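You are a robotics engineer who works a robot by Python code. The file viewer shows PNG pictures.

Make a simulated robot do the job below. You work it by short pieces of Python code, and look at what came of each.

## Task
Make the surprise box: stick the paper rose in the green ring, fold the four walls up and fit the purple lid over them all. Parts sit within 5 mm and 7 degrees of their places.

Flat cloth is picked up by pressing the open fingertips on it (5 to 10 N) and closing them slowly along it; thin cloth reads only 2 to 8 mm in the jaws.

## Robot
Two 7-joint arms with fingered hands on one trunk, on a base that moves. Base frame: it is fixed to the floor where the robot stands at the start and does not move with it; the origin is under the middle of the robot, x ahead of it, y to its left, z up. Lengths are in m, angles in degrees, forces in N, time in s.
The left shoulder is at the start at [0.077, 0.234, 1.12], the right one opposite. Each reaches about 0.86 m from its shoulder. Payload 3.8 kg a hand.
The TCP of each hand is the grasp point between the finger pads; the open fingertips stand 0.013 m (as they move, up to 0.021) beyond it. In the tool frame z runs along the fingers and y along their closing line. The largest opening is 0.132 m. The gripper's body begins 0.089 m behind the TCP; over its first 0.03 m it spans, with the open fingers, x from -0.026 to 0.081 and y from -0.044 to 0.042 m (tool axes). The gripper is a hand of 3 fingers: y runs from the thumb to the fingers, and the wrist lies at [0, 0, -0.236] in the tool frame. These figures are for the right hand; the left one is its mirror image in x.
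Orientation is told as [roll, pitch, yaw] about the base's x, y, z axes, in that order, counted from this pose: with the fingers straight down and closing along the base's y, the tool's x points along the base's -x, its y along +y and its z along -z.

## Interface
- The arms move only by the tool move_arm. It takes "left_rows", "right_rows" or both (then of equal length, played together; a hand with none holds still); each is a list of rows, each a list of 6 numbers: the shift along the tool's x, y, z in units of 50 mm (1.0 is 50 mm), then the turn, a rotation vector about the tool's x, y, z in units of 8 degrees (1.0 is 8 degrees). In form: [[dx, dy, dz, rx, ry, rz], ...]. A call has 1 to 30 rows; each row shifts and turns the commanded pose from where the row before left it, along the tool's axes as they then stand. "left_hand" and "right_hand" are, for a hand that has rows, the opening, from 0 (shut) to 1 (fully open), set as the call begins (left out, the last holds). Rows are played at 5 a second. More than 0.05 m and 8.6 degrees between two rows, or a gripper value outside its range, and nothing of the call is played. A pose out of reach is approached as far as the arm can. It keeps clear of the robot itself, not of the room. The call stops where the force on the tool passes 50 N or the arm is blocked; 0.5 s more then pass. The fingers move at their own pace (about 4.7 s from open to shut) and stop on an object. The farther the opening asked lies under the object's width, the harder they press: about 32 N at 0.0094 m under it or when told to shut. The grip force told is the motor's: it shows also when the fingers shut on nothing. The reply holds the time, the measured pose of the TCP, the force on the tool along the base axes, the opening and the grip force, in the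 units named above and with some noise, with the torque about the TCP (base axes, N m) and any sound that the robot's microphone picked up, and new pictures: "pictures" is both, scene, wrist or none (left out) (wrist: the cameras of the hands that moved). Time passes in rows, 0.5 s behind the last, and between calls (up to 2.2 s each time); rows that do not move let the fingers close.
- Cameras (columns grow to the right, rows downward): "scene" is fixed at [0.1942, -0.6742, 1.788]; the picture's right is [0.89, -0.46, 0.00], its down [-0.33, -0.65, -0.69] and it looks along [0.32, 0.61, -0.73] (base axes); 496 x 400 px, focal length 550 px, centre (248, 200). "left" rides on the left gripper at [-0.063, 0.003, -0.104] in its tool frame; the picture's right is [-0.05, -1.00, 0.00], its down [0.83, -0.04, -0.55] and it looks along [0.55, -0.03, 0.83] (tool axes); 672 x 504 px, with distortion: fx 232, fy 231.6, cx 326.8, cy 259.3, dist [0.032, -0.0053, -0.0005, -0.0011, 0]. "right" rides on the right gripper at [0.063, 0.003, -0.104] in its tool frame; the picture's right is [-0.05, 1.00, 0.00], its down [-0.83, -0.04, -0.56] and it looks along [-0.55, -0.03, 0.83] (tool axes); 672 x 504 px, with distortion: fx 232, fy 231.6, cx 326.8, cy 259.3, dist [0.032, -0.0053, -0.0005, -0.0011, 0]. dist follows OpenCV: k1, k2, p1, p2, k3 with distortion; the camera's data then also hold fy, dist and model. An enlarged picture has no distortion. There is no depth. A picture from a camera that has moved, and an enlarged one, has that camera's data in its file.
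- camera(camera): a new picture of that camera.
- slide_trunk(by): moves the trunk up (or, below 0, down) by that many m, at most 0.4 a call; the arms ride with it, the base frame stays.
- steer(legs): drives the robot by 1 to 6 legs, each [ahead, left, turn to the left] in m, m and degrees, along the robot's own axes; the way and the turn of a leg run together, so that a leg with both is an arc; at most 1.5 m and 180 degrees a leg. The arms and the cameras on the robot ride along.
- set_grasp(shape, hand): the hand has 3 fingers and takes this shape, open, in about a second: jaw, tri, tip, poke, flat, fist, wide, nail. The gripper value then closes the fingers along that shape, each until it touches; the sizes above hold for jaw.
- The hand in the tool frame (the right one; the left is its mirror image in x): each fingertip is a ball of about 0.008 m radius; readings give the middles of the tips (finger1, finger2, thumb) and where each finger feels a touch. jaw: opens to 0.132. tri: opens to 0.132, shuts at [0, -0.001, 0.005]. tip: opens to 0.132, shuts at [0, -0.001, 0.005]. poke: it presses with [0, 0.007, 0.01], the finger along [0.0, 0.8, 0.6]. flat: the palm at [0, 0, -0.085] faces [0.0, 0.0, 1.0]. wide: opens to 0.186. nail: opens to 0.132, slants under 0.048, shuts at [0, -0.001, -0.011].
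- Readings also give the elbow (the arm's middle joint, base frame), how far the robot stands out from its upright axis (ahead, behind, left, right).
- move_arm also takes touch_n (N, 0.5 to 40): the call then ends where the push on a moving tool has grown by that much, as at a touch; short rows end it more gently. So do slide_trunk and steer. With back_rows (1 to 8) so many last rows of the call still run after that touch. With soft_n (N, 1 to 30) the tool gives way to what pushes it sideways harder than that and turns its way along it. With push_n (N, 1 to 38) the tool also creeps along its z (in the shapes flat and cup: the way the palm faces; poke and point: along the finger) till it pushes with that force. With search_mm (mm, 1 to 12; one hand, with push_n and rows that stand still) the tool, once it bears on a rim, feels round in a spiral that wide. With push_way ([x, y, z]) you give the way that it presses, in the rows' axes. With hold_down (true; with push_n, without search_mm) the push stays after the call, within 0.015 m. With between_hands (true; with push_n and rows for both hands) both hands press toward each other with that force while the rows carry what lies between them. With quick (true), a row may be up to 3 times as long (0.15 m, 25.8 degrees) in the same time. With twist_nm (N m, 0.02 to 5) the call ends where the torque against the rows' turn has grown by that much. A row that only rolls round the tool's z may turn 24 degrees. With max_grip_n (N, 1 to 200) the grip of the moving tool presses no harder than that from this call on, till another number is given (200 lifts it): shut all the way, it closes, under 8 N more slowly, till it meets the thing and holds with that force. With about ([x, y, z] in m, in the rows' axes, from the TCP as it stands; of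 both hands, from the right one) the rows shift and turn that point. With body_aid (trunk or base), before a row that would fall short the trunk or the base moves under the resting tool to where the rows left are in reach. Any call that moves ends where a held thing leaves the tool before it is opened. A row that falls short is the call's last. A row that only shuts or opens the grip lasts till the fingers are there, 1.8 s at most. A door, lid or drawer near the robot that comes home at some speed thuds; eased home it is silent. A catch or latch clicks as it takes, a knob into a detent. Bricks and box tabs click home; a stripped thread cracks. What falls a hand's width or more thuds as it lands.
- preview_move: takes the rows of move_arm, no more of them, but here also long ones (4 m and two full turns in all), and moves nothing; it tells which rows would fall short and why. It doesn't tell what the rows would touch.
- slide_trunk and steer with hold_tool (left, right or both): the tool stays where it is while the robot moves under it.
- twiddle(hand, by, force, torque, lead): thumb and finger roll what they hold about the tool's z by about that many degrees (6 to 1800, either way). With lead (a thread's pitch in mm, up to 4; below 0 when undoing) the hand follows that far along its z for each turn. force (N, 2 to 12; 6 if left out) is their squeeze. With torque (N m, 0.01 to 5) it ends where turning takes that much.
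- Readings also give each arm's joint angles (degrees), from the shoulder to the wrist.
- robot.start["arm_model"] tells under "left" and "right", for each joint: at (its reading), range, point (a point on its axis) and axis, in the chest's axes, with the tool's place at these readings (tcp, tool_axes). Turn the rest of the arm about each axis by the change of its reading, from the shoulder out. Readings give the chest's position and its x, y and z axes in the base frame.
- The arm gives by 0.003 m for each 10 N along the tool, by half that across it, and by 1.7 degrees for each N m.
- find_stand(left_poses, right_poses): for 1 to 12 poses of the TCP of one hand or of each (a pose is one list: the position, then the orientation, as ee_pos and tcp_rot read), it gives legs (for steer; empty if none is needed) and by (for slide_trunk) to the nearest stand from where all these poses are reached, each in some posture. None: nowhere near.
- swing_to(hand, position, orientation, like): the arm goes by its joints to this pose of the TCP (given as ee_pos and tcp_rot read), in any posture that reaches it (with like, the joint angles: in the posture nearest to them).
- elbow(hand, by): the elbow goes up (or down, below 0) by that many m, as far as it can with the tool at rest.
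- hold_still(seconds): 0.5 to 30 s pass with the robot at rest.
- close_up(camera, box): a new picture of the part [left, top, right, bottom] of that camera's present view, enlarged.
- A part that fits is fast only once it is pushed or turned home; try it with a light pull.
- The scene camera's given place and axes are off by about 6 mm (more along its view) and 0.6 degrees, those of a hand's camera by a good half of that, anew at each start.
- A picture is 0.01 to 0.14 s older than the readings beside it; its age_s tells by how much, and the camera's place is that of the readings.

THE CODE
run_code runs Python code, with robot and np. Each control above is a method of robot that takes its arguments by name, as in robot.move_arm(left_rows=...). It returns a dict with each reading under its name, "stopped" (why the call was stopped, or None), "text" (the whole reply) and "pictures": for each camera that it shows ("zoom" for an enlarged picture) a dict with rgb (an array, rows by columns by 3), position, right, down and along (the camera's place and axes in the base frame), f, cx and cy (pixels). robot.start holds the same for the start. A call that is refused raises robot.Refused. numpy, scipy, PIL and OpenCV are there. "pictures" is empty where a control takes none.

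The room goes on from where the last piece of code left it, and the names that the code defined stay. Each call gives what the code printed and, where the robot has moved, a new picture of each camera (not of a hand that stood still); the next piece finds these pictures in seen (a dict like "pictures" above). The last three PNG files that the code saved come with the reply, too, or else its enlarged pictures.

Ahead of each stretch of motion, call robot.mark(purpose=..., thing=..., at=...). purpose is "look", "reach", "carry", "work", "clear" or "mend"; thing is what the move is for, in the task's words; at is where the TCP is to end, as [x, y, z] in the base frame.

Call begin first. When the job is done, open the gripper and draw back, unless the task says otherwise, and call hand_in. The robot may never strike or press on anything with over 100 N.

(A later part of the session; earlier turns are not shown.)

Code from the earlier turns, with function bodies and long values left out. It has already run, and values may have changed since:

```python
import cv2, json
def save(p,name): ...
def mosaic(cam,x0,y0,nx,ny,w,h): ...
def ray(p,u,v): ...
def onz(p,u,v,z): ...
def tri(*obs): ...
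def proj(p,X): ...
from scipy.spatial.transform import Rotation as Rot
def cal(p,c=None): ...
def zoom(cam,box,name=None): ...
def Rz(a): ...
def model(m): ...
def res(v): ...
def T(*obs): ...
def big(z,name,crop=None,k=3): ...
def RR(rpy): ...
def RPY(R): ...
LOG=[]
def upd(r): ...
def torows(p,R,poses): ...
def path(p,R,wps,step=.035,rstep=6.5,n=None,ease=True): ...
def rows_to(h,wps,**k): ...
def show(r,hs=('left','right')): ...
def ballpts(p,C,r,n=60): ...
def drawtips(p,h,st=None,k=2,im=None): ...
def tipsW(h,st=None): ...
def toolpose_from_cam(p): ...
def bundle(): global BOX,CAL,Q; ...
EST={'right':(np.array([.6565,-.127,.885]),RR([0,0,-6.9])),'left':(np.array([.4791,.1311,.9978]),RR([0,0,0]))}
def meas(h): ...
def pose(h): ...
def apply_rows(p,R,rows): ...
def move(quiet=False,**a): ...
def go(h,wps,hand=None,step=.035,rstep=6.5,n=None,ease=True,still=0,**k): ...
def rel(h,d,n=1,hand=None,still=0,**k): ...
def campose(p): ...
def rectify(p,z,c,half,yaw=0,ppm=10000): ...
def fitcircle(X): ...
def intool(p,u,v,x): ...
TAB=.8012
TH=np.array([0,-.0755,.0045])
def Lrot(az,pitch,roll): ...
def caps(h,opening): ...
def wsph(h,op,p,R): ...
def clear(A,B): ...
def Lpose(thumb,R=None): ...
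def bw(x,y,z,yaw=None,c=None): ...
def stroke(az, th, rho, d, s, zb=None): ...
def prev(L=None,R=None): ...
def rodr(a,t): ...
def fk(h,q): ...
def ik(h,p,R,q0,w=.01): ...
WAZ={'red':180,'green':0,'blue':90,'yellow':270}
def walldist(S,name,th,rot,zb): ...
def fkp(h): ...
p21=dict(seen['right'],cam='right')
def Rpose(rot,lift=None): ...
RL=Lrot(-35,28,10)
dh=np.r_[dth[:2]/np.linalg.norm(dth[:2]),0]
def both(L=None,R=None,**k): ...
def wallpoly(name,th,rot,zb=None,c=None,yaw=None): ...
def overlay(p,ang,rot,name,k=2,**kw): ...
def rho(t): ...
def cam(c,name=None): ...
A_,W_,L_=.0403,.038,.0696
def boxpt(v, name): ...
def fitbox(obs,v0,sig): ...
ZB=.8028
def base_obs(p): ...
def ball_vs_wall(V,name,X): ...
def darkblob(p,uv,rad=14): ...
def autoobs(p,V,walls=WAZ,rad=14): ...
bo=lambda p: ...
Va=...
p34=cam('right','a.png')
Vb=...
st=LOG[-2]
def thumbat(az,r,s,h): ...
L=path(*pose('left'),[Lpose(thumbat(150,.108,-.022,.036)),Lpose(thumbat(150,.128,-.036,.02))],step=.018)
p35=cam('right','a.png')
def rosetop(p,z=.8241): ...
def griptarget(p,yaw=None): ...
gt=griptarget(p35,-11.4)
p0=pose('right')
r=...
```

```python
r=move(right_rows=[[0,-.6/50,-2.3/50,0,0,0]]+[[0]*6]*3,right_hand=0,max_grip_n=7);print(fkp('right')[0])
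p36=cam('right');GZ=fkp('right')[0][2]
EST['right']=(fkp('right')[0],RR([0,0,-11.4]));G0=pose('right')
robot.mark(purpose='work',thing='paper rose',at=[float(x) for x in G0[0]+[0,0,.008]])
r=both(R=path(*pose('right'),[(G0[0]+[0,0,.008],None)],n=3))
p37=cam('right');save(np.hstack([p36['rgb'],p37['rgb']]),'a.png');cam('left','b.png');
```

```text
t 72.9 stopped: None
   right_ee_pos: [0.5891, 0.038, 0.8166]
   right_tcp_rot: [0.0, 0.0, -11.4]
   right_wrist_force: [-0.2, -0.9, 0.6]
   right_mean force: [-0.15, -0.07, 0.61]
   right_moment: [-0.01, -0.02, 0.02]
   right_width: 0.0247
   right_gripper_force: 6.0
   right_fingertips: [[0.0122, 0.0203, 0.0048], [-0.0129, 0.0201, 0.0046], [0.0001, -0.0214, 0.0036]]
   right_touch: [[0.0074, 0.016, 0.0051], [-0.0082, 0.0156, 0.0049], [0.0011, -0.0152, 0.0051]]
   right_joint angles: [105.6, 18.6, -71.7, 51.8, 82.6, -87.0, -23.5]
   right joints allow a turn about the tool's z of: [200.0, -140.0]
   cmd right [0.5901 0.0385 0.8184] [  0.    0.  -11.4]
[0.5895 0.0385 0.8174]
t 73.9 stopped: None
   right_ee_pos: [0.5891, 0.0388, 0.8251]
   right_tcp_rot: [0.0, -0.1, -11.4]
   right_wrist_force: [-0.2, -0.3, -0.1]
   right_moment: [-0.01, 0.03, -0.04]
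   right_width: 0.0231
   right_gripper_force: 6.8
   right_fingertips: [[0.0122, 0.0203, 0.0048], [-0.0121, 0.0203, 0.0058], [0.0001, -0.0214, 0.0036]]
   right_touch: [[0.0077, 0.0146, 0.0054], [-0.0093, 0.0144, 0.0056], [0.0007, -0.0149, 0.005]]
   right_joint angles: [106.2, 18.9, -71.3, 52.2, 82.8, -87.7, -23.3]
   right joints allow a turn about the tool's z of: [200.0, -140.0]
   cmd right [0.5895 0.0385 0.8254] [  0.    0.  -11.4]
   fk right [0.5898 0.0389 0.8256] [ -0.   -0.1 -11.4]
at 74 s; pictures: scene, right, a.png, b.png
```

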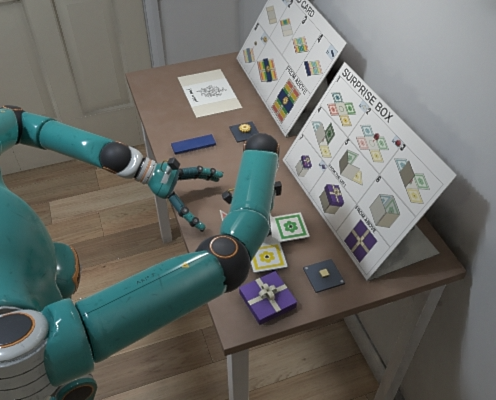

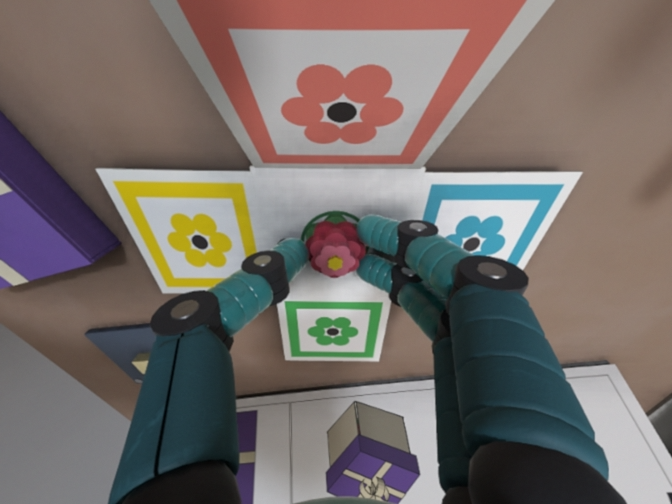

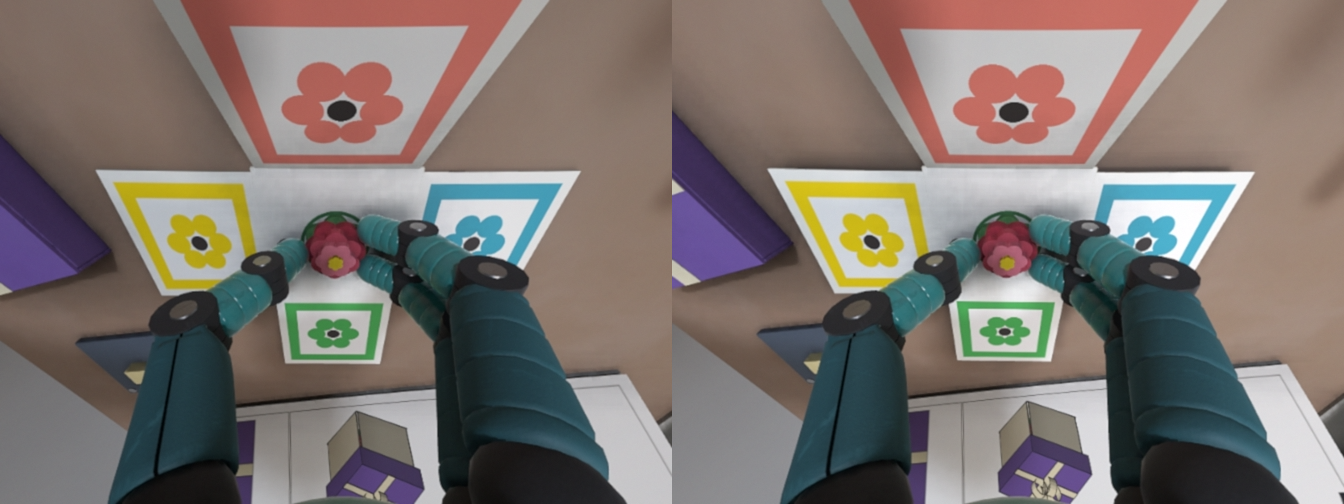

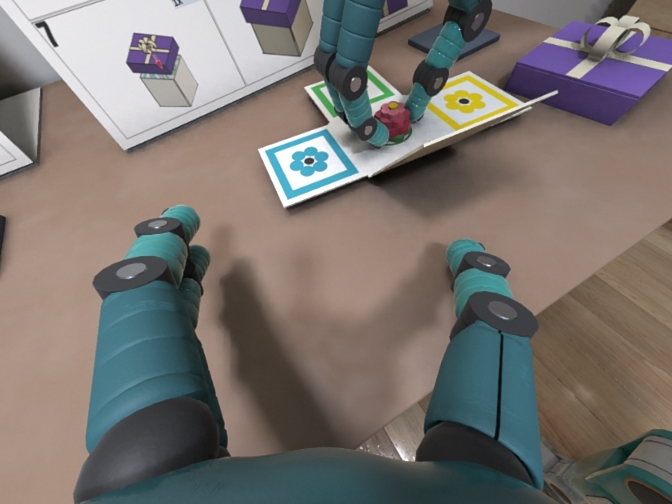

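```python
def VR(V): return Rot.from_euler('xyz',V[3:6],degrees=True).as_matrix()
def mkV(c,R,ang): return np.r_[c,Rot.from_matrix(R).as_euler('xyz',degrees=True),ang]
def wdist(S,V,name):
    X=(S[:,:3]-V[:3])@(VR(V)@Rz(WAZ[name]));t=np.radians(V[6+list(WAZ).index(name)])
    r=X[:,0]-A_;rho=r*np.cos(t)+X[:,2]*np.sin(t);d=r*np.sin(t)-X[:,2]*np.cos(t)
    D=np.c_[np.maximum(np.maximum(-rho,rho-L_),0),np.maximum(abs(X[:,1])-W_,0),np.maximum(np.maximum(-d,d-.0015),0)]
    return np.linalg.norm(D,axis=1)-S[:,3]
def setang(V,name,t): V=V.copy();V[6+list(WAZ).index(name)]=t;return V
HOME=np.array([.5835,.0455,.8027])
def tilted(name,az,tilt,sup,gap,ang,c=HOME):
    R=Rz(az-WAZ[name]);u=Rz(az)@[1.,0,0];piv=c-u*sup
    Rt=Rot.from_rotvec(np.cross(u,[0,0,1.])*np.radians(tilt)).as_matrix()
    return mkV(piv+Rt@(c-piv)+[0,0,gap],Rt@R,ang)
def setheld(V,hp):
    global HB
    HB=(VR(V).T@(hp[0]-V[:3]),VR(V).T@hp[1])
def hand_for(V): return (V[:3]+VR(V)@HB[0],VR(V)@HB[1])
def box_for(hp,ang):
    R=hp[1]@HB[1].T;return mkV(hp[0]-R@HB[0],R,ang)
V0=np.r_[.591,.039,.811,0,0,-15,51.5,0,0,0]
o=autoobs(p36,setang(V0-np.r_[0,0,.008,[0]*7],'red',51.5))+[(p36,('yellow',L_,-W_),96,169),(p36,('blue',L_,W_),581,171)]
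Vt=fitbox(o,V0,[.05]*3+[5,5,30,5]+[.1]*3)
o=autoobs(p37,V0)+[(p37,('yellow',L_,-W_),96,168),(p37,('blue',L_,W_),582,172)]
Vh=fitbox(o,V0,[.05]*3+[5,5,30,5]+[.1]*3);print(campose(p36),campose(p37))
```

```text
fit [  0.5912   0.0396   0.8027   0.3486  -0.4917 -14.6763  50.9487   0.0032   0.0048  -0.0019] 
 res [-0.1  0.  -0.1 -0.3  0.9  0.8  0.  -0.3 -0.1  0.1 -0.4 -0.3]
fit [  0.5914   0.0404   0.8115   0.6072   0.6221 -14.8412  50.8826   0.0019   0.0036  -0.0014] 
 res [-0.   0.  -0.1 -0.2  0.4  0.8  0.2 -0.2 -0.1  0.  -0.3 -0.4]
(array([0.5899, 0.039 , 0.8152]), array([ -0.0366,   0.0135, -11.5778])) (array([0.5902, 0.0397, 0.8244]), array([  0.0105,   0.1384, -11.5717]))
at 74 s; pictures: none, as the robot has not moved
```

```python
ANG=np.array([51.5,0,0,0.])
Vh=np.r_[.5907,.0393,.811,.3,1.1,-14.8,ANG];setheld(Vh,pose('right'))
def flatV(name,az,ang,c=HOME): return mkV(c,Rz(az-WAZ[name]),ang)
def thumb_on(V,name,t,rho,s,d=.0105): return boxpt(setang(V,name,t),(name,rho,s,d))
def boxclear(S,V,skip=()): return min(wdist(S,V,w).min() for w in WAZ if w not in skip)
def polar(az,r,s,z,c=HOME): return np.r_[(c+Rz(az)@[r,s,0])[:2],z]
AZ=90;S_=.012
Vg=tilted('green',AZ,9,.0415,.004,ANG)
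Vmid=mkV(np.r_[HOME[:2],.816],Rz(35),ANG)
PR=path(*pose('right'),[hand_for(Vmid),hand_for(Vg)],rstep=7.5)
zt=TAB+.0125
ins=polar(AZ,.1035,S_,zt)
PL=path(*pose('left'),[Lpose(polar(140,.143,0,.826)),Lpose(polar(120,.143,0,.822)),Lpose(ins-dh*.036+[0,0,.002])],n=len(PR))
PL2=path(*PL[-1],[Lpose(ins)],n=4)
print(len(PR),'tip h',boxpt(Vg,('green',L_,0))[2]-TAB-.0015)
print([round(1000*boxclear(wsph('left','open',*a),box_for(b,ANG))) for a,b in zip(PL+PL2,PR+[PR[-1]]*4)])
print([round(1000*(min(boxpt(box_for(b,ANG),(w,r_,s))[2] for w in WAZ for s in (-W_,W_) for r_ in (0,L_))-.8027)) for b in PR])
print([round(1000*clear(wsph('left','open',*a),wsph('right','rose',*b))) for a,b in zip(PL+PL2,PR+[PR[-1]]*4)])
Vf=flatV('green',AZ,ANG)
STK=[(22,.066),(30,.062),(41,.059),(54,.056),(68,.054),(82,.053),(94,.053),(102,.053),(105,.053)]
FL=[Lpose(thumb_on(Vf,'green',t,rh,S_)) for t,rh in STK]
hp=hand_for(Vf);hp=(hp[0]-Rz(AZ)@[.006,0,0],RR([0,0,AZ]))
print('stroke: other walls',[round(1000*boxclear(wsph('left','open',*a),Vf,['green'])) for a in FL],'hand',[round(1000*clear(wsph('left','open',*a),wsph('right','rose',*hp))) for a in FL],'wall-right',wdist(wsph('right','rose',*hp),setang(Vf,'green',105),'green').min())
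print(np.abs(np.array(torows(*pose('right'),PR))).max(0),max(np.linalg.norm(r_[3:]) for r_ in torows(*pose('right'),PR))*8)
print(prev((PL+PL2)[1::2]+FL,(PR+[PR[-1]]*4)[1::2]+[hp]*len(FL)))
```

```text
19 tip h 0.02768417800709083
[54, 53, 55, 59, 55, 41, 28, 23, 27, 27, 21, 20, 32, 49, 41, 27, 18, 17, 19, 14, 8, 3, 0]
[7, 7, 8, 9, 10, 11, 12, 13, 13, 12, 10, 9, 8, 7, 6, 6, 5, 5, 4]
[98, 96, 95, 93, 92, 92, 92, 93, 94, 94, 93, 94, 96, 98, 102, 104, 106, 108, 109, 103, 94, 85, 80]
stroke: other walls [66, 62, 59, 56, 54, 53, 52, 52, 52] hand [84, 78, 70, 61, 50, 39, 30, 24, 22] wall-right 0.0061557701137527395
[0.0186 0.0176 0.0149 0.0765 0.1402 0.8777] 7.067481784745538
['every row is in reach']
at 74 s; pictures: scene
```

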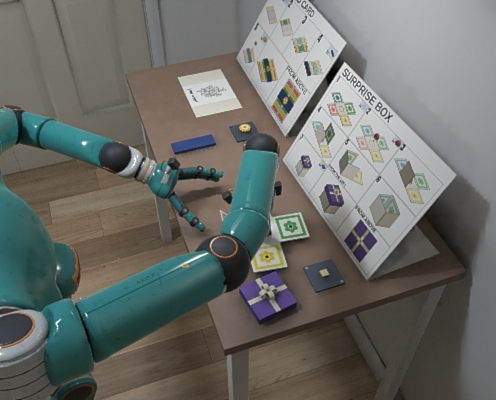

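```python
Vg=tilted('green',AZ,9,.0415,.0065,ANG)
PR=path(*pose('right'),[hand_for(Vmid),hand_for(Vg)],rstep=7.5)
ins=polar(AZ,.1045,S_,zt)
PL=path(*pose('left'),[Lpose(polar(140,.143,0,.826)),Lpose(polar(120,.143,0,.822)),Lpose(ins-dh*.03+[0,0,.002])],n=len(PR))
robot.mark(purpose='reach',thing='green wall',at=[float(x) for x in Lpose(ins)[0]])
r=both(PL,PR,max_grip_n=10)
p38=cam('right');pl38=cam('left')
V0=box_for(fkp('right'),ANG);print(V0)
Vh=fitbox(autoobs(p38,V0),V0,[.05,.05,.002]+[3,3,30,.5]+[.1]*3)
overlay_ = lambda p,V,name,k=2:[save((lambda im:[cv2.polylines(im,[np.round(proj(cal(p),np.array([boxpt(V,(w,a,b)) for a,b in [(0,-W_),(L_,-W_),(L_,W_),(0,W_)]])).T*k-.5).astype(np.int32)],True,(255,0,255),1) for w in WAZ][-1])(cv2.resize(p['rgb'],None,fx=k,fy=k,interpolation=cv2.INTER_CUBIC).copy()),name)]
overlay_(pl38,Vh,'a.png');
```

```text
t 78.8 stopped: None
   left_ee_pos: [0.598, 0.2338, 0.8296]
   left_tcp_rot: [18.0, -60.6, -55.4]
   left_wrist_force: [-0.3, 0.1, -0.2]
   left_moment: [-0.02, -0.01, -0.04]
   left_width: 0.1309
   left_gripper_force: 0.0
   left_fingertips: [[-0.0125, 0.0742, 0.0048], [0.0124, 0.0746, 0.0048], [0.0, -0.0749, 0.0047]]
   left_joint angles: [45.8, 74.4, -39.4, 108.6, -130.2, 17.8, -77.4]
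   right_ee_pos: [0.5847, 0.04, 0.829]
   right_tcp_rot: [-0.6, -10.0, 93.3]
   right_wrist_force: [0.7, -0.1, -0.8]
   right_moment: [0.01, 0.05, 0.01]
   right_width: 0.0239
   right_gripper_force: 9.9
   right_fingertips: [[0.0122, 0.0203, 0.0048], [-0.0117, 0.0202, 0.0049], [0.0001, -0.0214, 0.0036]]
   right_touch: [[0.0078, 0.0152, 0.005], [-0.0084, 0.0151, 0.0048], [0.0011, -0.0145, 0.0047]]
   right_joint angles: [103.0, 26.4, -69.6, 62.2, 87.2, -80.5, -126.7]
   left joints allow a turn about the tool's z of: [130.0, -350.0]
   right joints allow a turn about the tool's z of: [300.0, -40.0]
   cmd left [0.5984 0.234  0.8294] [ 18.1 -60.4 -55.6]
   cmd right [0.5845 0.0415 0.8297] [ -0.9 -10.1  93.5]
   fk left [0.5985 0.2322 0.8305] [ 18.1 -60.5 -55.5]
   fk right [0.5852 0.0401 0.8296] [ -0.6 -10.   93.3]
[ 0.5841  0.0436  0.8156  0.2933 -8.9135 89.8226 51.5     0.      0.      0.    ]
fit [  0.5839   0.0437   0.8152   0.5683 -10.3188  89.5544  51.4383  -0.0005   0.      -0.0002] 
 res [-0.   0.1  0.3  0.  -0.2 -0.2]
at 79 s; pictures: scene, right, left, a.png
```

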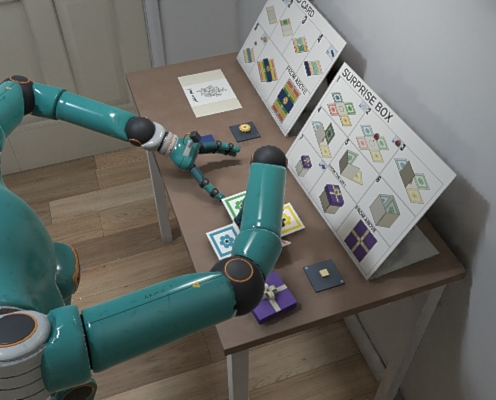

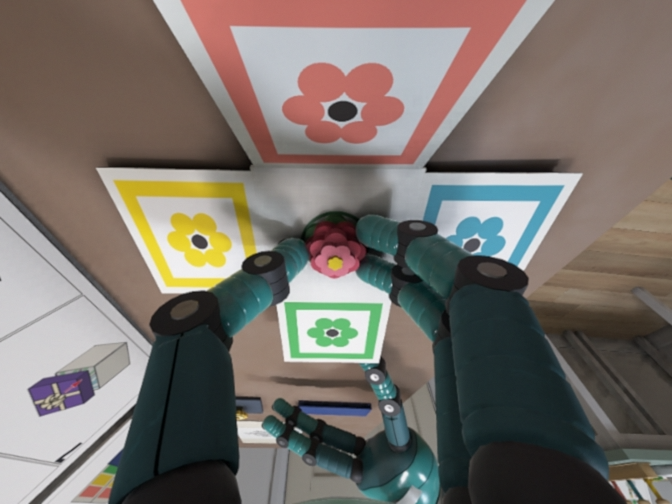

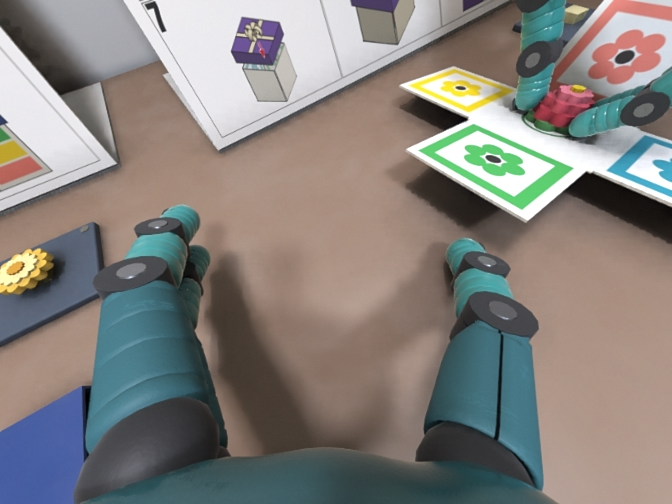

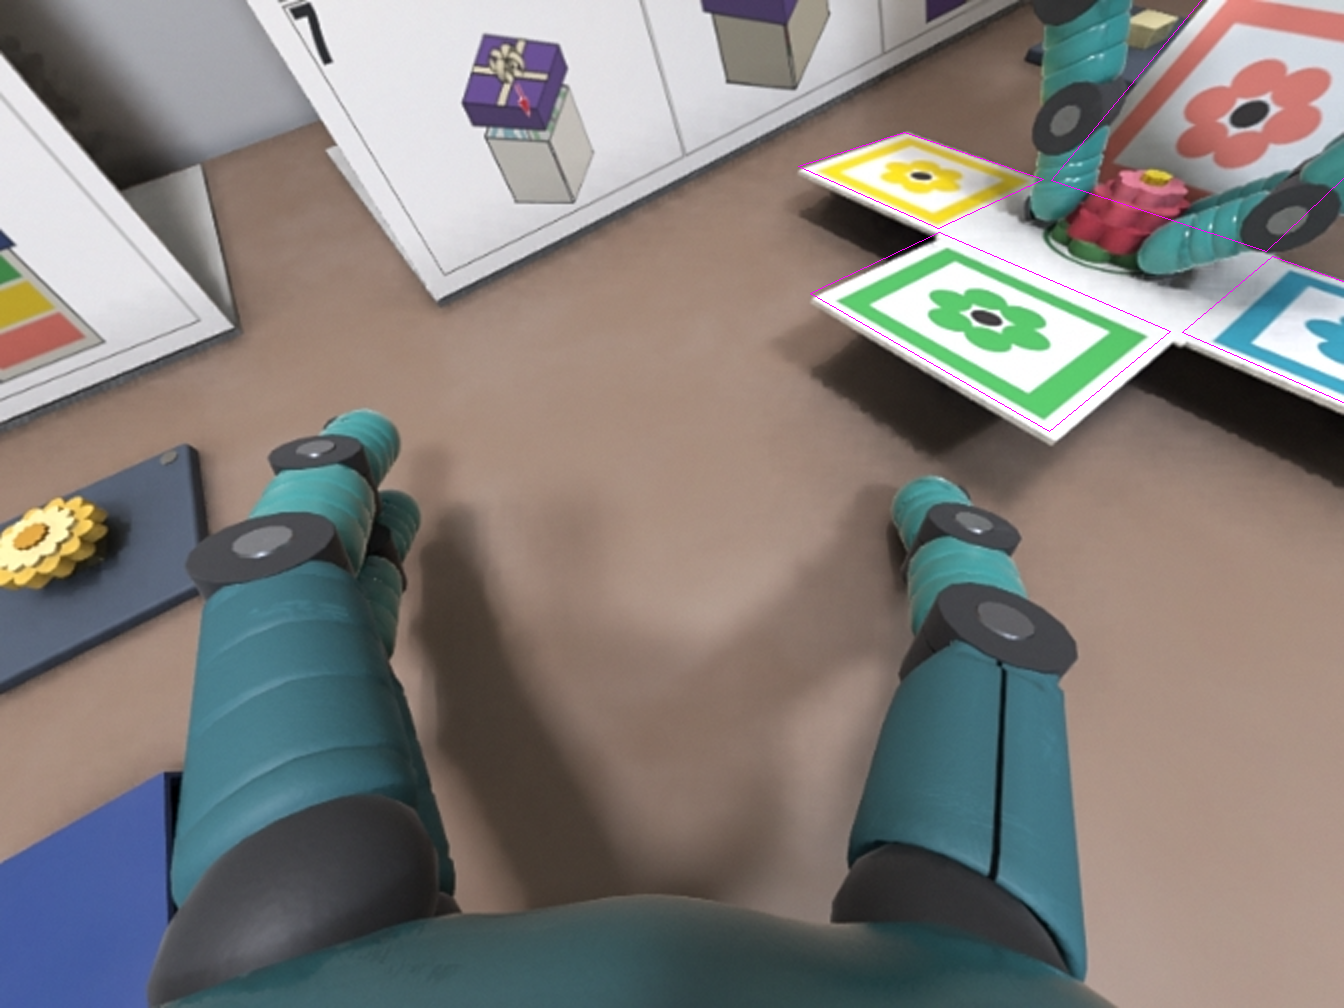

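```python
cg=np.array([.584,.0445,.8027])
ins=polar(AZ,.1028,S_,zt,cg)
r=both(path(*pose('left'),[Lpose(ins)],n=4),quiet=True)
hp=pose('right');Vset=tilted('green',AZ,9.3,.0415,.001,ANG)
r=both(R=path(*hp,[hand_for(Vset)],n=2),quiet=True)
robot.mark(purpose='work',thing='box base (hold down)',at=[.584,.039,.817])
hp=pose('right');u=Rz(AZ)@[1.,0,0]
hold=np.r_[(cg-u*.004)[:2],.8172]
r=both(R=[hp]*4+path(*hp,[(hold+[0,0,.005],Rot.from_matrix(np.array([hp[1],RR([0,0,AZ])])).mean([.3,.7]).as_matrix()),(hold-[0,0,.0035],RR([0,0,AZ]))],n=5),right_hand=.29)
p39=cam('right');pl39=cam('left')
V0=flatV('green',AZ,[51.5,18,0,0],cg)
Vh=fitbox(autoobs(p39,V0),V0,[.05,.05,.001]+[1,1,30,.5,10]+[.1]*2)
overlay_(pl39,Vh,'a.png');print(ball_vs_wall(Vh,'green',fkp('left')[0]+RL@TH))
```

```text
fk left [0.6172 0.206  0.8283] [ 17.9 -60.4 -55.3]
   fk right [0.5856 0.0397 0.8255] [ -0.9 -10.4  93.3]
t 83.9 stopped: None
   right_ee_pos: [0.5842, 0.0402, 0.8173]
   right_tcp_rot: [0.1, 0.2, 90.0]
   right_wrist_force: [-0.7, -1.1, 4.8]
   right_moment: [0.0, -0.05, -0.01]
   right_width: 0.0364
   right_gripper_force: 0.0
   right_fingertips: [[0.0123, 0.0271, 0.0048], [-0.0116, 0.027, 0.0054], [0.0002, -0.028, 0.0039]]
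   right_touch: [-, [-0.0127, 0.0274, 0.0146], [-0.0009, -0.03, 0.0146]]
   right_joint angles: [106.2, 19.0, -73.7, 53.0, 84.4, -86.2, -123.8]
   right joints allow a turn about the tool's z of: [300.0, -40.0]
   cmd right [0.584  0.0405 0.8137] [ 0.  0. 90.]
   fk right [0.5846 0.0402 0.8171] [ 0.1  0.2 90. ]
fit [ 0.5838  0.0442  0.8036  0.0658  0.4926 89.8088 51.645  23.2015  0.0011  0.0027] 
 res [-0.1 -0.2  1.5 -0.1 -0.8  0.7 -0.  -0.4]
[61.4209 11.3877 12.9014]
at 84 s; pictures: scene, right, left, a.png
```

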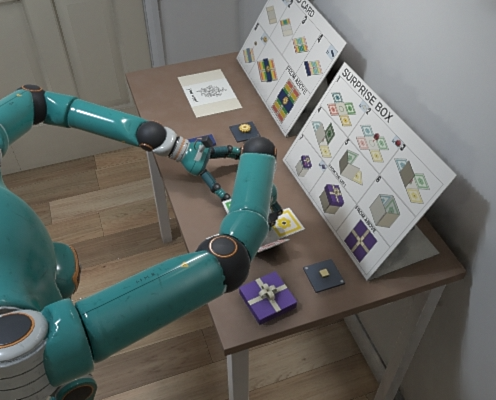

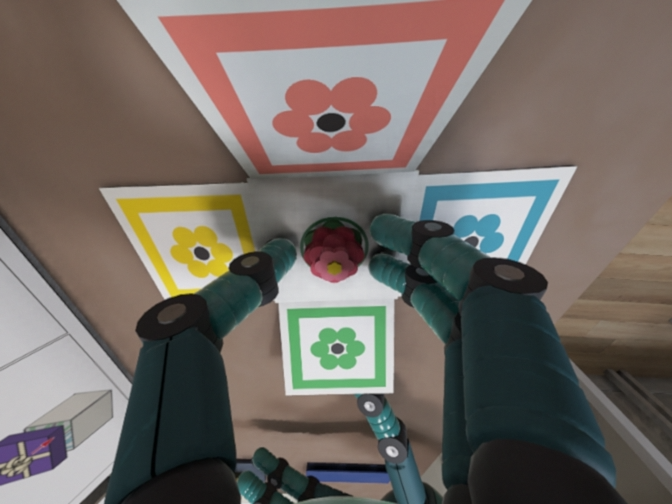

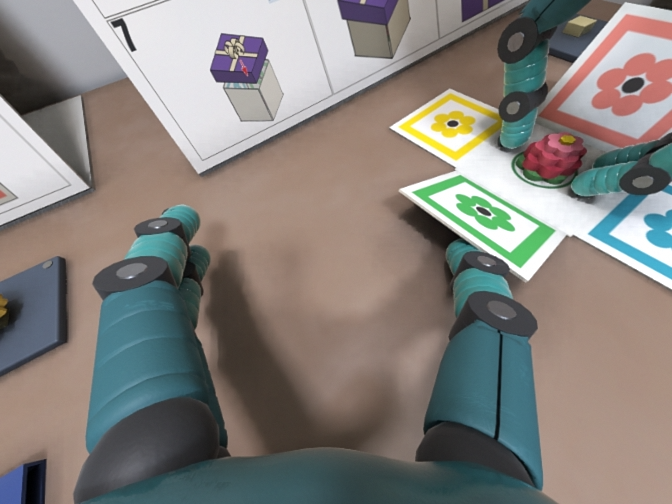

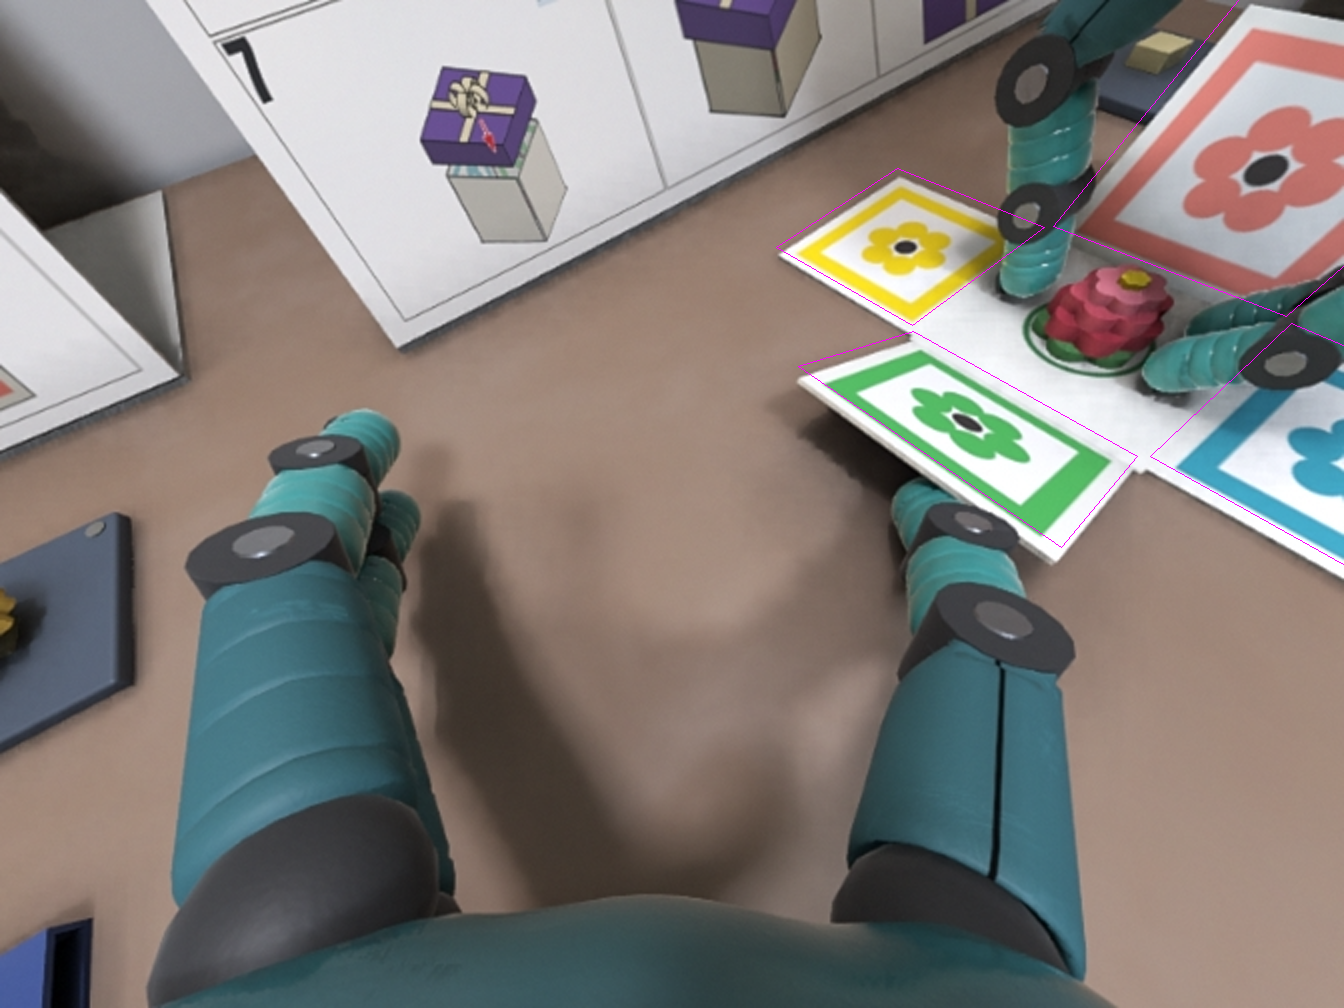

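```python
Vf=flatV('green',89.8,ANG,np.array([.5838,.0445,.8027]))
STK=[(22,.0625),(30,.061),(41,.059),(54,.056),(68,.054),(82,.053),(94,.053),(102,.053),(105,.053),(105,.053)]
FL=[Lpose(thumb_on(Vf,'green',t,rh,S_)) for t,rh in STK]
BK=[Lpose(thumb_on(Vf,'green',t,rh,S_)) for t,rh in [(101,.053),(91,.054),(78,.056),(65,.059),(54,.062)]]
BK+=path(*BK[-1],[Lpose(polar(104,.112,0,.842)),Lpose(polar(120,.138,0,.82))],n=5)
robot.mark(purpose='work',thing='green wall',at=[float(x) for x in FL[-1][0]])
hp=pose('right')
r=both(FL,[(hp[0]-[0,0,.0015],hp[1])])
p40=cam('right','b.png');pl40=cam('left','a.png')
robot.mark(purpose='clear',thing='green wall',at=[float(x) for x in BK[-1][0]])
r=both(BK,quiet=True)
p41=cam('right','c.png')
```

```text
t 86.1 stopped: None
   left_ee_pos: [0.6163, 0.1403, 0.8711]
   left_tcp_rot: [18.2, -60.5, -55.6]
   left_wrist_force: [-0.4, -0.1, -0.5]
   left_moment: [0.0, 0.03, 0.0]
   left_width: 0.1317
   left_gripper_force: 0.0
   left_fingertips: [[-0.0125, 0.0742, 0.0048], [0.0124, 0.0746, 0.0048], [0.0, -0.0749, 0.0047]]
   left_touch: [-, -, [-0.005, -0.084, 0.0114]]
   left_joint angles: [54.9, 61.8, -37.7, 111.9, -140.3, 36.4, -69.4]
   right_ee_pos: [0.5842, 0.0403, 0.8172]
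   right_tcp_rot: [0.2, 0.1, 90.0]
   right_wrist_force: [-0.1, -0.6, 7.2]
   right_moment: [-0.03, 0.12, 0.01]
   right_width: 0.0373
   right_gripper_force: 0.0
   right_fingertips: [[0.0123, 0.0271, 0.0048], [-0.0116, 0.027, 0.0054], [0.0002, -0.028, 0.0039]]
   right_touch: [[0.0111, 0.027, 0.0156], [-0.0114, 0.0274, 0.0147], [-0.0005, -0.032, 0.0138]]
   right_joint angles: [106.1, 18.8, -73.7, 52.6, 84.4, -86.2, -124.1]
   left joints allow a turn about the tool's z of: [140.0, -330.0]
   right joints allow a turn about the tool's z of: [300.0, -40.0]
   cmd left [0.6164 0.1409 0.8703] [ 18.1 -60.4 -55.6]
   cmd right [0.584  0.0405 0.8122] [ 0.  0. 90.]
   fk left [0.6163 0.1409 0.872 ] [ 18.2 -60.4 -55.6]
   fk right [0.5837 0.0403 0.8168] [ 0.2  0.2 90.1]
   fk left [0.5582 0.2235 0.8369] [ 18.3 -60.4 -55.6]
at 89 s; pictures: scene, left, b.png, a.png, c.png
```

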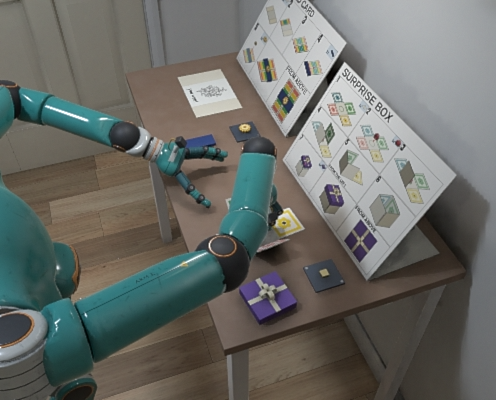

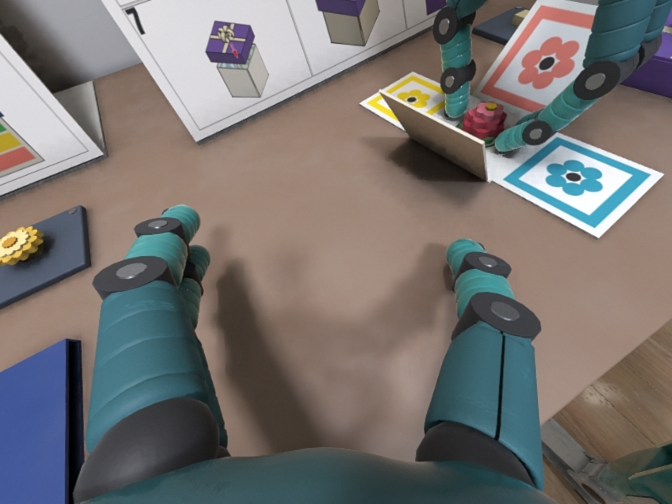

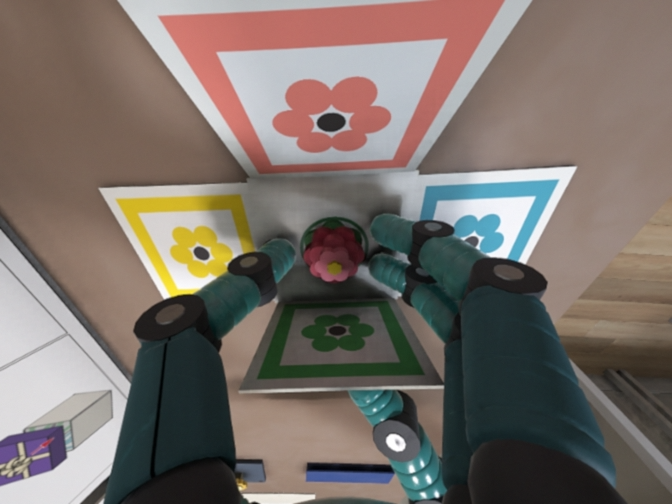

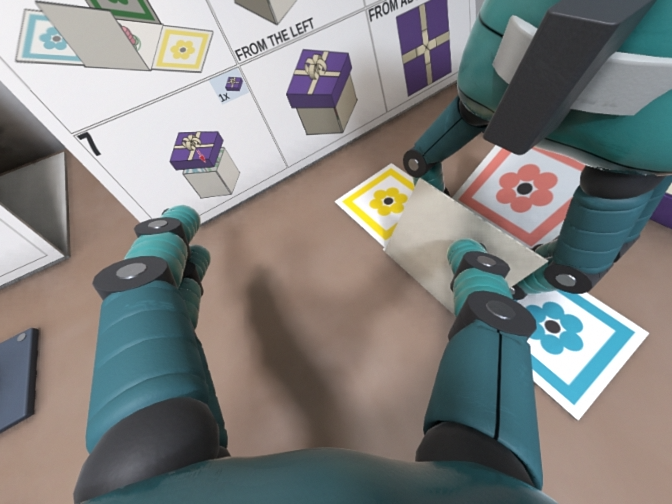

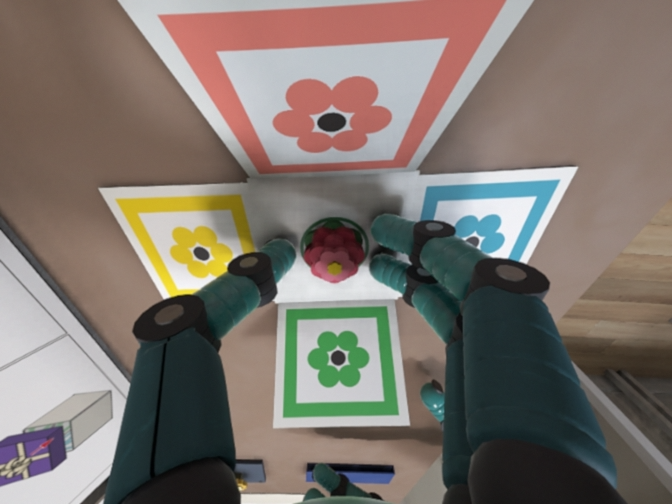

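```python
bo=lambda p:[(p,('red',L_/2,0),331.5,122),(p,('yellow',L_/2,0),202,253.5),(p,('yellow',L_,-W_),99,188),(p,('blue',L_,W_),577,166)]
Va=fitbox(bo(p40)+[(p40,('green',L_,-W_),240,388),(p40,('green',L_,W_),444,384)],setang(Vf,'green',105),[.05,.05,.001]+[.3,.3,30,5,30]+[.1]*2)
Vb=fitbox(bo(p41)+[(p41,('green',L_,-W_),273,426),(p41,('green',L_,W_),410,424),(p41,('green',L_/2,0),338,358)],setang(Vf,'green',55),[.05,.05,.001]+[.3,.3,30,5,30]+[.1]*2)
for n,uv,x in [('th dip',(247,260),.011),('th pip',(163,316),.0125),('f1 dip',(432,226),.0215),('f1 pip',(507,272),.023)]: print(n,intool(p41,*uv,x).round(1))
p55=dict(p41)
for n,uv,x in [('th dip',(234,262),.011),('th pip',(155,319),.0125),('f1 dip',(452,227),.0215),('f1 pip',(529,275),.023)]: print(55,n,intool(p55,*uv,x).round(1))
print(rosetop(p41))
```

```text
fit [  0.5839   0.0453   0.8029   0.0691   0.6005  89.4969  49.6828 107.3319   0.0183   0.0257] 
 res [ 0.   0.   0.1 -0.6  0.7  0.  -0.5  0.  -1.2  0.8  0.9 -0.5]
fit [ 0.584   0.0453  0.8029  0.0342  0.2883 89.5128 50.1989 51.0429  0.0106  0.0166] 
 res [ 0.   0.  -0.3 -0.5  0.4 -0.2 -0.2 -0.4  1.   1.3 -1.3  0.4  0.2 -0.4]
th dip [ 11.  -36.6 -18.7]
th pip [ 12.5 -52.3 -50.2]
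f1 dip [ 21.5  38.8 -16.1]
f1 pip [ 23.   46.1 -48.8]
55 th dip [ 11.  -41.7 -19.8]
55 th pip [ 12.5 -54.  -51.3]
55 f1 dip [ 21.5  45.7 -17.8]
55 f1 pip [ 23.   50.6 -50.5]
[(array([334.3578, 268.055 ]), array([0.5845, 0.0446, 0.8231]))]
at 89 s; pictures: none, as the robot has not moved
```

```python
OPS=[18,26,37,55,132]
THC=np.array([[(-17,3.5),(-27,-19),(-46.5,-47.5)],[(-21,4.2),(-29.7,-19.2),(-48,-48)],[(-28,4),(-36,-19.2),(-51.5,-50)],[(-37,4.4),(-42.5,-19.8),(-54,-51.3)],[(-75.5,4.5),(-68,-20.5),(-54.5,-52)]])
FC=np.array([[(16,5),(30,-16),(40,-47)],[(21,5.5),(33.7,-16.4),(43.4,-48)],[(27,5),(38.8,-16.5),(46.1,-48.8)],[(35,5.3),(45.7,-17.8),(50.6,-50.5)],[(74,5),(67,-21.5),(55.5,-53.5)]])
def caps(h,opening):
    s=1 if h=='right' else -1
    op={'open':132,'rose':26}.get(opening,opening)
    th=[tuple(np.interp(op,OPS,THC[:,j,k]) for k in (0,1)) for j in range(3)]+[(-30,-98)]
    f=[tuple(np.interp(op,OPS,FC[:,j,k]) for k in (0,1)) for j in range(3)]+[(30,-98)]
    S=[]
    def seg(a,b,r0,r1,n=6):
        for t in np.linspace(0,1,n): S.append([*(np.array(a)*(1-t)+np.array(b)*t),r0*(1-t)+r1*t])
    for x,ch,rs in ((0,th,(9,11,13,14)),(12,f,(8,10,12,13)),(-12,f,(8,10,12,13))):
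        for i in range(3): seg((x,*ch[i]),(x,*ch[i+1]),rs[i],rs[i+1])
    seg((0,-18,-112),(0,18,-112),28,28,4);seg((0,-14,-135),(0,14,-135),30,30,3);seg((0,0,-160),(0,0,-236),42,45,5)
    seg((s*66,3,-108),(s*66,3,-108),22,22,1);seg((s*60,0,-122),(s*35,0,-140),14,14,4);seg((-s*36,0,-115),(-s*36,0,-150),13,13,4)
    return np.array(S)/1000
def regrip(p,yaw,unload,force=9):
    gt=griptarget(p,yaw);gt[0][2]=.8182
    robot.mark(purpose='reach',thing='paper rose (to turn the box by it)',at=[float(x) for x in gt[0]])
    hp=pose('right');up=(np.r_[hp[0][:2],.8182],hp[1])
    n=1+int(np.linalg.norm(gt[0]-up[0])/.008)
    r=both(R=[((hp[0]+up[0])/2,hp[1]),up]+path(*up,[gt],n=n),quiet=True);print(r['right_wrist_force'],r.get('right_touch'))
    r=rel('right',[0,0,-.001],n=1,still=3,hand=0,max_grip_n=force)
    return cam('right')
p42=regrip(p41,92.5,0)
ANG=np.array([51,51,0,0.])
V0=np.r_[Vb[:3],0,0,Vb[5],ANG]
Vh=fitbox(autoobs(p42,V0),V0,[.05,.05,.001]+[1,1,30,.5,.5,.1,.1]);print(campose(p42),fkp('right')[0],rosetop(p42))
```

```text
fk right [0.5845 0.0427 0.8168] [ 0.2  0.3 92.7]
[-0.4, 1.0, 1.5] None
t 90.9 stopped: None
   right_ee_pos: [0.5851, 0.0425, 0.8157]
   right_tcp_rot: [0.2, 0.1, 92.6]
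   right_wrist_force: [0.8, 0.7, 0.3]
   right_mean force: [-0.01, -0.31, 0.04]
   right_moment: [0.02, 0.02, -0.05]
   right_width: 0.0241
   right_gripper_force: 6.0
   right_fingertips: [[0.0122, 0.0201, 0.0052], [-0.012, 0.0201, 0.0051], [0.0001, -0.0215, 0.0036]]
   right_touch: [[0.0082, 0.017, 0.0047], [-0.0092, 0.0144, 0.0048], [0.001, -0.0149, 0.0051]]
   right_joint angles: [106.4, 18.0, -73.6, 51.5, 84.3, -86.3, -127.0]
   right joints allow a turn about the tool's z of: [300.0, -40.0]
   cmd right [0.5851 0.0447 0.8172] [ 0.   0.  92.5]
fit [ 0.5837  0.0445  0.8023  0.0235  0.467  88.1424 50.9555 50.9819  0.      0.0014] 
 res [-0.1  0.1  0.4  0.4 -0.   0.  -0.2 -0.4]
(array([0.5845, 0.0443, 0.815 ]), array([ 0.1703,  0.3122, 92.5588])) [0.585  0.0441 0.8157] [(array([334.9735, 261.8673]), array([0.5841, 0.0437, 0.8231]))]
at 91 s; pictures: scene, right
```

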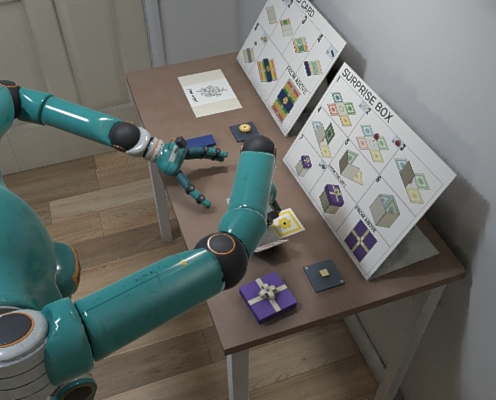

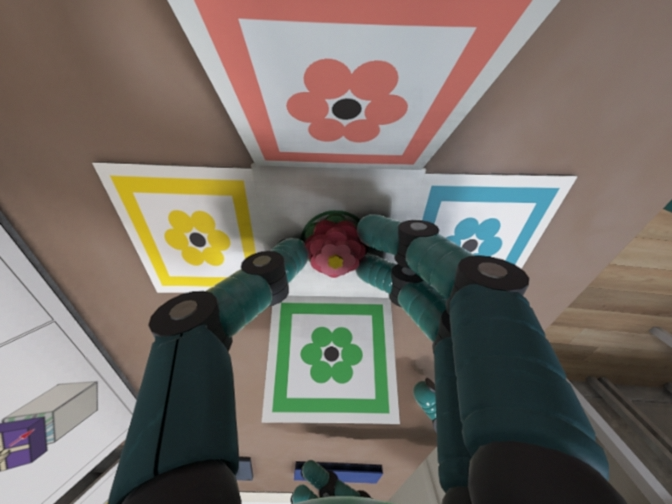

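```python
EST['right']=(np.array([.585,.0441,.8158]),RR([0.1,0.1,92.6]))
Vh=np.r_[.5841,.0443,.8027,0,0,88.1,ANG];setheld(Vh,pose('right'))
AZ=115;S_=.004
Vbl=tilted('blue',AZ,6.2,.110,.007,ANG)
Vmid=mkV(np.r_[HOME[:2],.811],Rz(83),ANG)
PR=path(*pose('right'),[hand_for(Vh+np.r_[0,0,.005,[0]*7]),hand_for(Vmid),hand_for(Vbl)],rstep=7.5,step=.008)
ins=polar(AZ,.104,S_,zt)
PL=path(*pose('left'),[Lpose(ins-dh*.034+[0,0,.002])],n=len(PR))
PL2=path(*PL[-1],[Lpose(ins)],n=4)
print(len(PR),'tip h',boxpt(Vbl,('blue',L_,0))[2]-TAB-.0015)
print([round(1000*boxclear(wsph('left','open',*a),box_for(b,ANG))) for a,b in zip(PL+PL2,PR+[PR[-1]]*4)])
print([round(1000*(min(boxpt(box_for(b,ANG),(w,r_,s))[2] for w in WAZ for s in (-W_,W_) for r_ in (0,L_))-.8027)) for b in PR])
Vf=flatV('blue',AZ,ANG)
STK=[(22,.0625),(30,.061),(42,.059),(56,.056),(72,.054),(88,.053),(103,.052),(115,.051),(124,.05),(130,.05),(133,.05)]
FL=[Lpose(thumb_on(Vf,'blue',t,rh,S_)) for t,rh in STK]
for off,tl,op in [(.028,0,44),(.028,10,44),(.024,15,44),(.022,20,44)]:
    u=Rz(AZ)@[1.,0,0];Rt=Rot.from_rotvec(np.cross(u,[0,0,1.])*np.radians(tl)).as_matrix()
    hp=(np.r_[(HOME-u*off)[:2],.8172+.012*np.sin(np.radians(tl))],Rt@RR([0,0,AZ]));Sr=wsph('right',op,*hp)
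    print(off,tl,'hand',[round(1000*clear(wsph('left','open',*a),Sr)) for a in FL],'wall-right',[round(1000*wdist(Sr,setang(Vf,'blue',t),'blue').min()) for t in (120,125,130,135)],'rg',round(1000*boxclear(Sr,Vf,['blue','yellow'])))
    print(prev([PL2[-1]]+FL[::2],[hp]*(1+len(FL[::2]))))
print('stroke: other walls',[round(1000*boxclear(wsph('left','open',*a),Vf,['blue'])) for a in FL])
```

```text
12 tip h 0.03074905831975444
[53, 55, 58, 47, 34, 22, 14, 16, 20, 22, 23, 24, 19, 12, 7, 3]
[4, 7, 9, 9, 9, 10, 9, 9, 9, 8, 7, 7]
0.028 0 hand [104, 101, 94, 84, 72, 60, 48, 40, 35, 31, 30] wall-right [12, 7, 3, -1] rg 4
['every row is in reach']
0.028 10 hand [103, 100, 94, 86, 75, 64, 52, 43, 37, 32, 30] wall-right [18, 13, 8, 3] rg 6
['every row is in reach']
0.024 15 hand [99, 96, 90, 81, 71, 60, 49, 40, 34, 30, 28] wall-right [17, 12, 6, 2] rg 6
['every row is in reach']
0.022 20 hand [97, 94, 87, 79, 69, 58, 47, 38, 32, 28, 26] wall-right [18, 12, 7, 1] rg 6
['every row is in reach']
stroke: other walls [66, 65, 63, 59, 56, 54, 53, 51, 49, 48, 47]
at 91 s; pictures: scene
```

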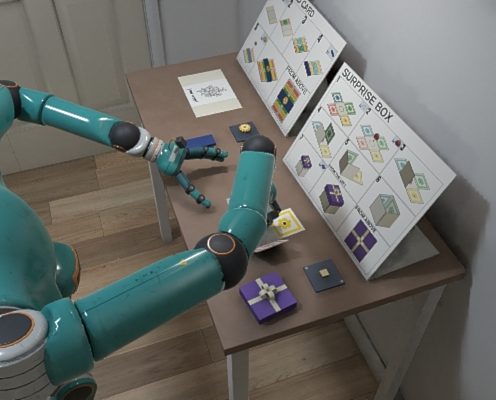

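```python
robot.mark(purpose='reach',thing='blue wall',at=[float(x) for x in Lpose(ins)[0]])
r=both(PL,PR,max_grip_n=10)
p43=cam('right');pl43=cam('left')
V0=box_for(fkp('right'),ANG);print(V0)
Vh=fitbox(autoobs(p43,V0),V0,[.05,.05,.002]+[3,3,30,.5,.5]+[.1]*2)
Vl=fitbox(autoobs(pl43,V0,['blue','yellow','green','red']),V0,[.005,.005,.002]+[3,3,30,.5,.5]+[.1]*2)
overlay_(pl43,Vh,'a.png');print(boxpt(Vh,('blue',L_,0)),boxpt(Vh,('yellow',L_,0)))
```

```text
t 93.6 stopped: None
   left_ee_pos: [0.561, 0.2238, 0.8299]
   left_tcp_rot: [18.1, -60.4, -55.5]
   left_wrist_force: [0.6, -0.4, -0.3]
   left_moment: [-0.01, 0.0, 0.01]
   left_width: 0.1307
   left_gripper_force: 0.2
   left_fingertips: [[-0.0125, 0.0742, 0.0048], [0.0124, 0.0746, 0.0048], [0.0, -0.0749, 0.0047]]
   left_joint angles: [36.5, 74.0, -31.7, 116.3, -138.6, 21.4, -71.7]
   right_ee_pos: [0.5856, 0.0439, 0.8359]
   right_tcp_rot: [6.4, -0.4, 29.6]
   right_wrist_force: [-0.3, 0.3, -0.2]
   right_moment: [0.0, -0.01, -0.03]
   right_width: 0.0244
   right_gripper_force: 10.3
   right_fingertips: [[0.0117, 0.0187, 0.0051], [-0.0117, 0.0183, 0.0057], [0.0001, -0.0215, 0.0036]]
   right_touch: [[0.0086, 0.015, 0.0053], [-0.0089, 0.0134, 0.0056], [0.0012, -0.015, 0.0051]]
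   right_joint angles: [104.9, 21.1, -68.2, 53.3, 86.6, -86.9, -66.2]
   left joints allow a turn about the tool's z of: [130.0, -350.0]
   right joints allow a turn about the tool's z of: [240.0, -100.0]
   cmd left [0.5605 0.2253 0.8294] [ 18.1 -60.4 -55.6]
   cmd right [0.5846 0.0427 0.8345] [ 6.3 -0.4 29.5]
   fk left [0.5606 0.2249 0.8292] [ 18.1 -60.4 -55.5]
   fk right [0.5846 0.0429 0.8343] [ 6.4 -0.3 29.6]
[ 0.5838  0.0451  0.8214  6.3175  0.1446 25.1276 51.     51.      0.      0.    ]
fit [ 0.5839  0.0453  0.8223  7.5034  0.8772 24.8283 50.9497 50.9889  0.0008  0.0024] 
 res [-0.1  0.1  0.7  0.2 -0.2  0.1 -0.1 -0.5]
fit [ 0.5839  0.0432  0.8218  4.6802 -0.6088 26.2393 50.0686 50.8098  0.0178  0.0121] 
 res [ 0.8  4.2  9.1  6.2 -0.7 -2.6 -2.1 -2.7]
[0.5384 0.1443 0.8366] [ 0.6295 -0.0537  0.808 ]
at 94 s; pictures: scene, right, left, a.png
```

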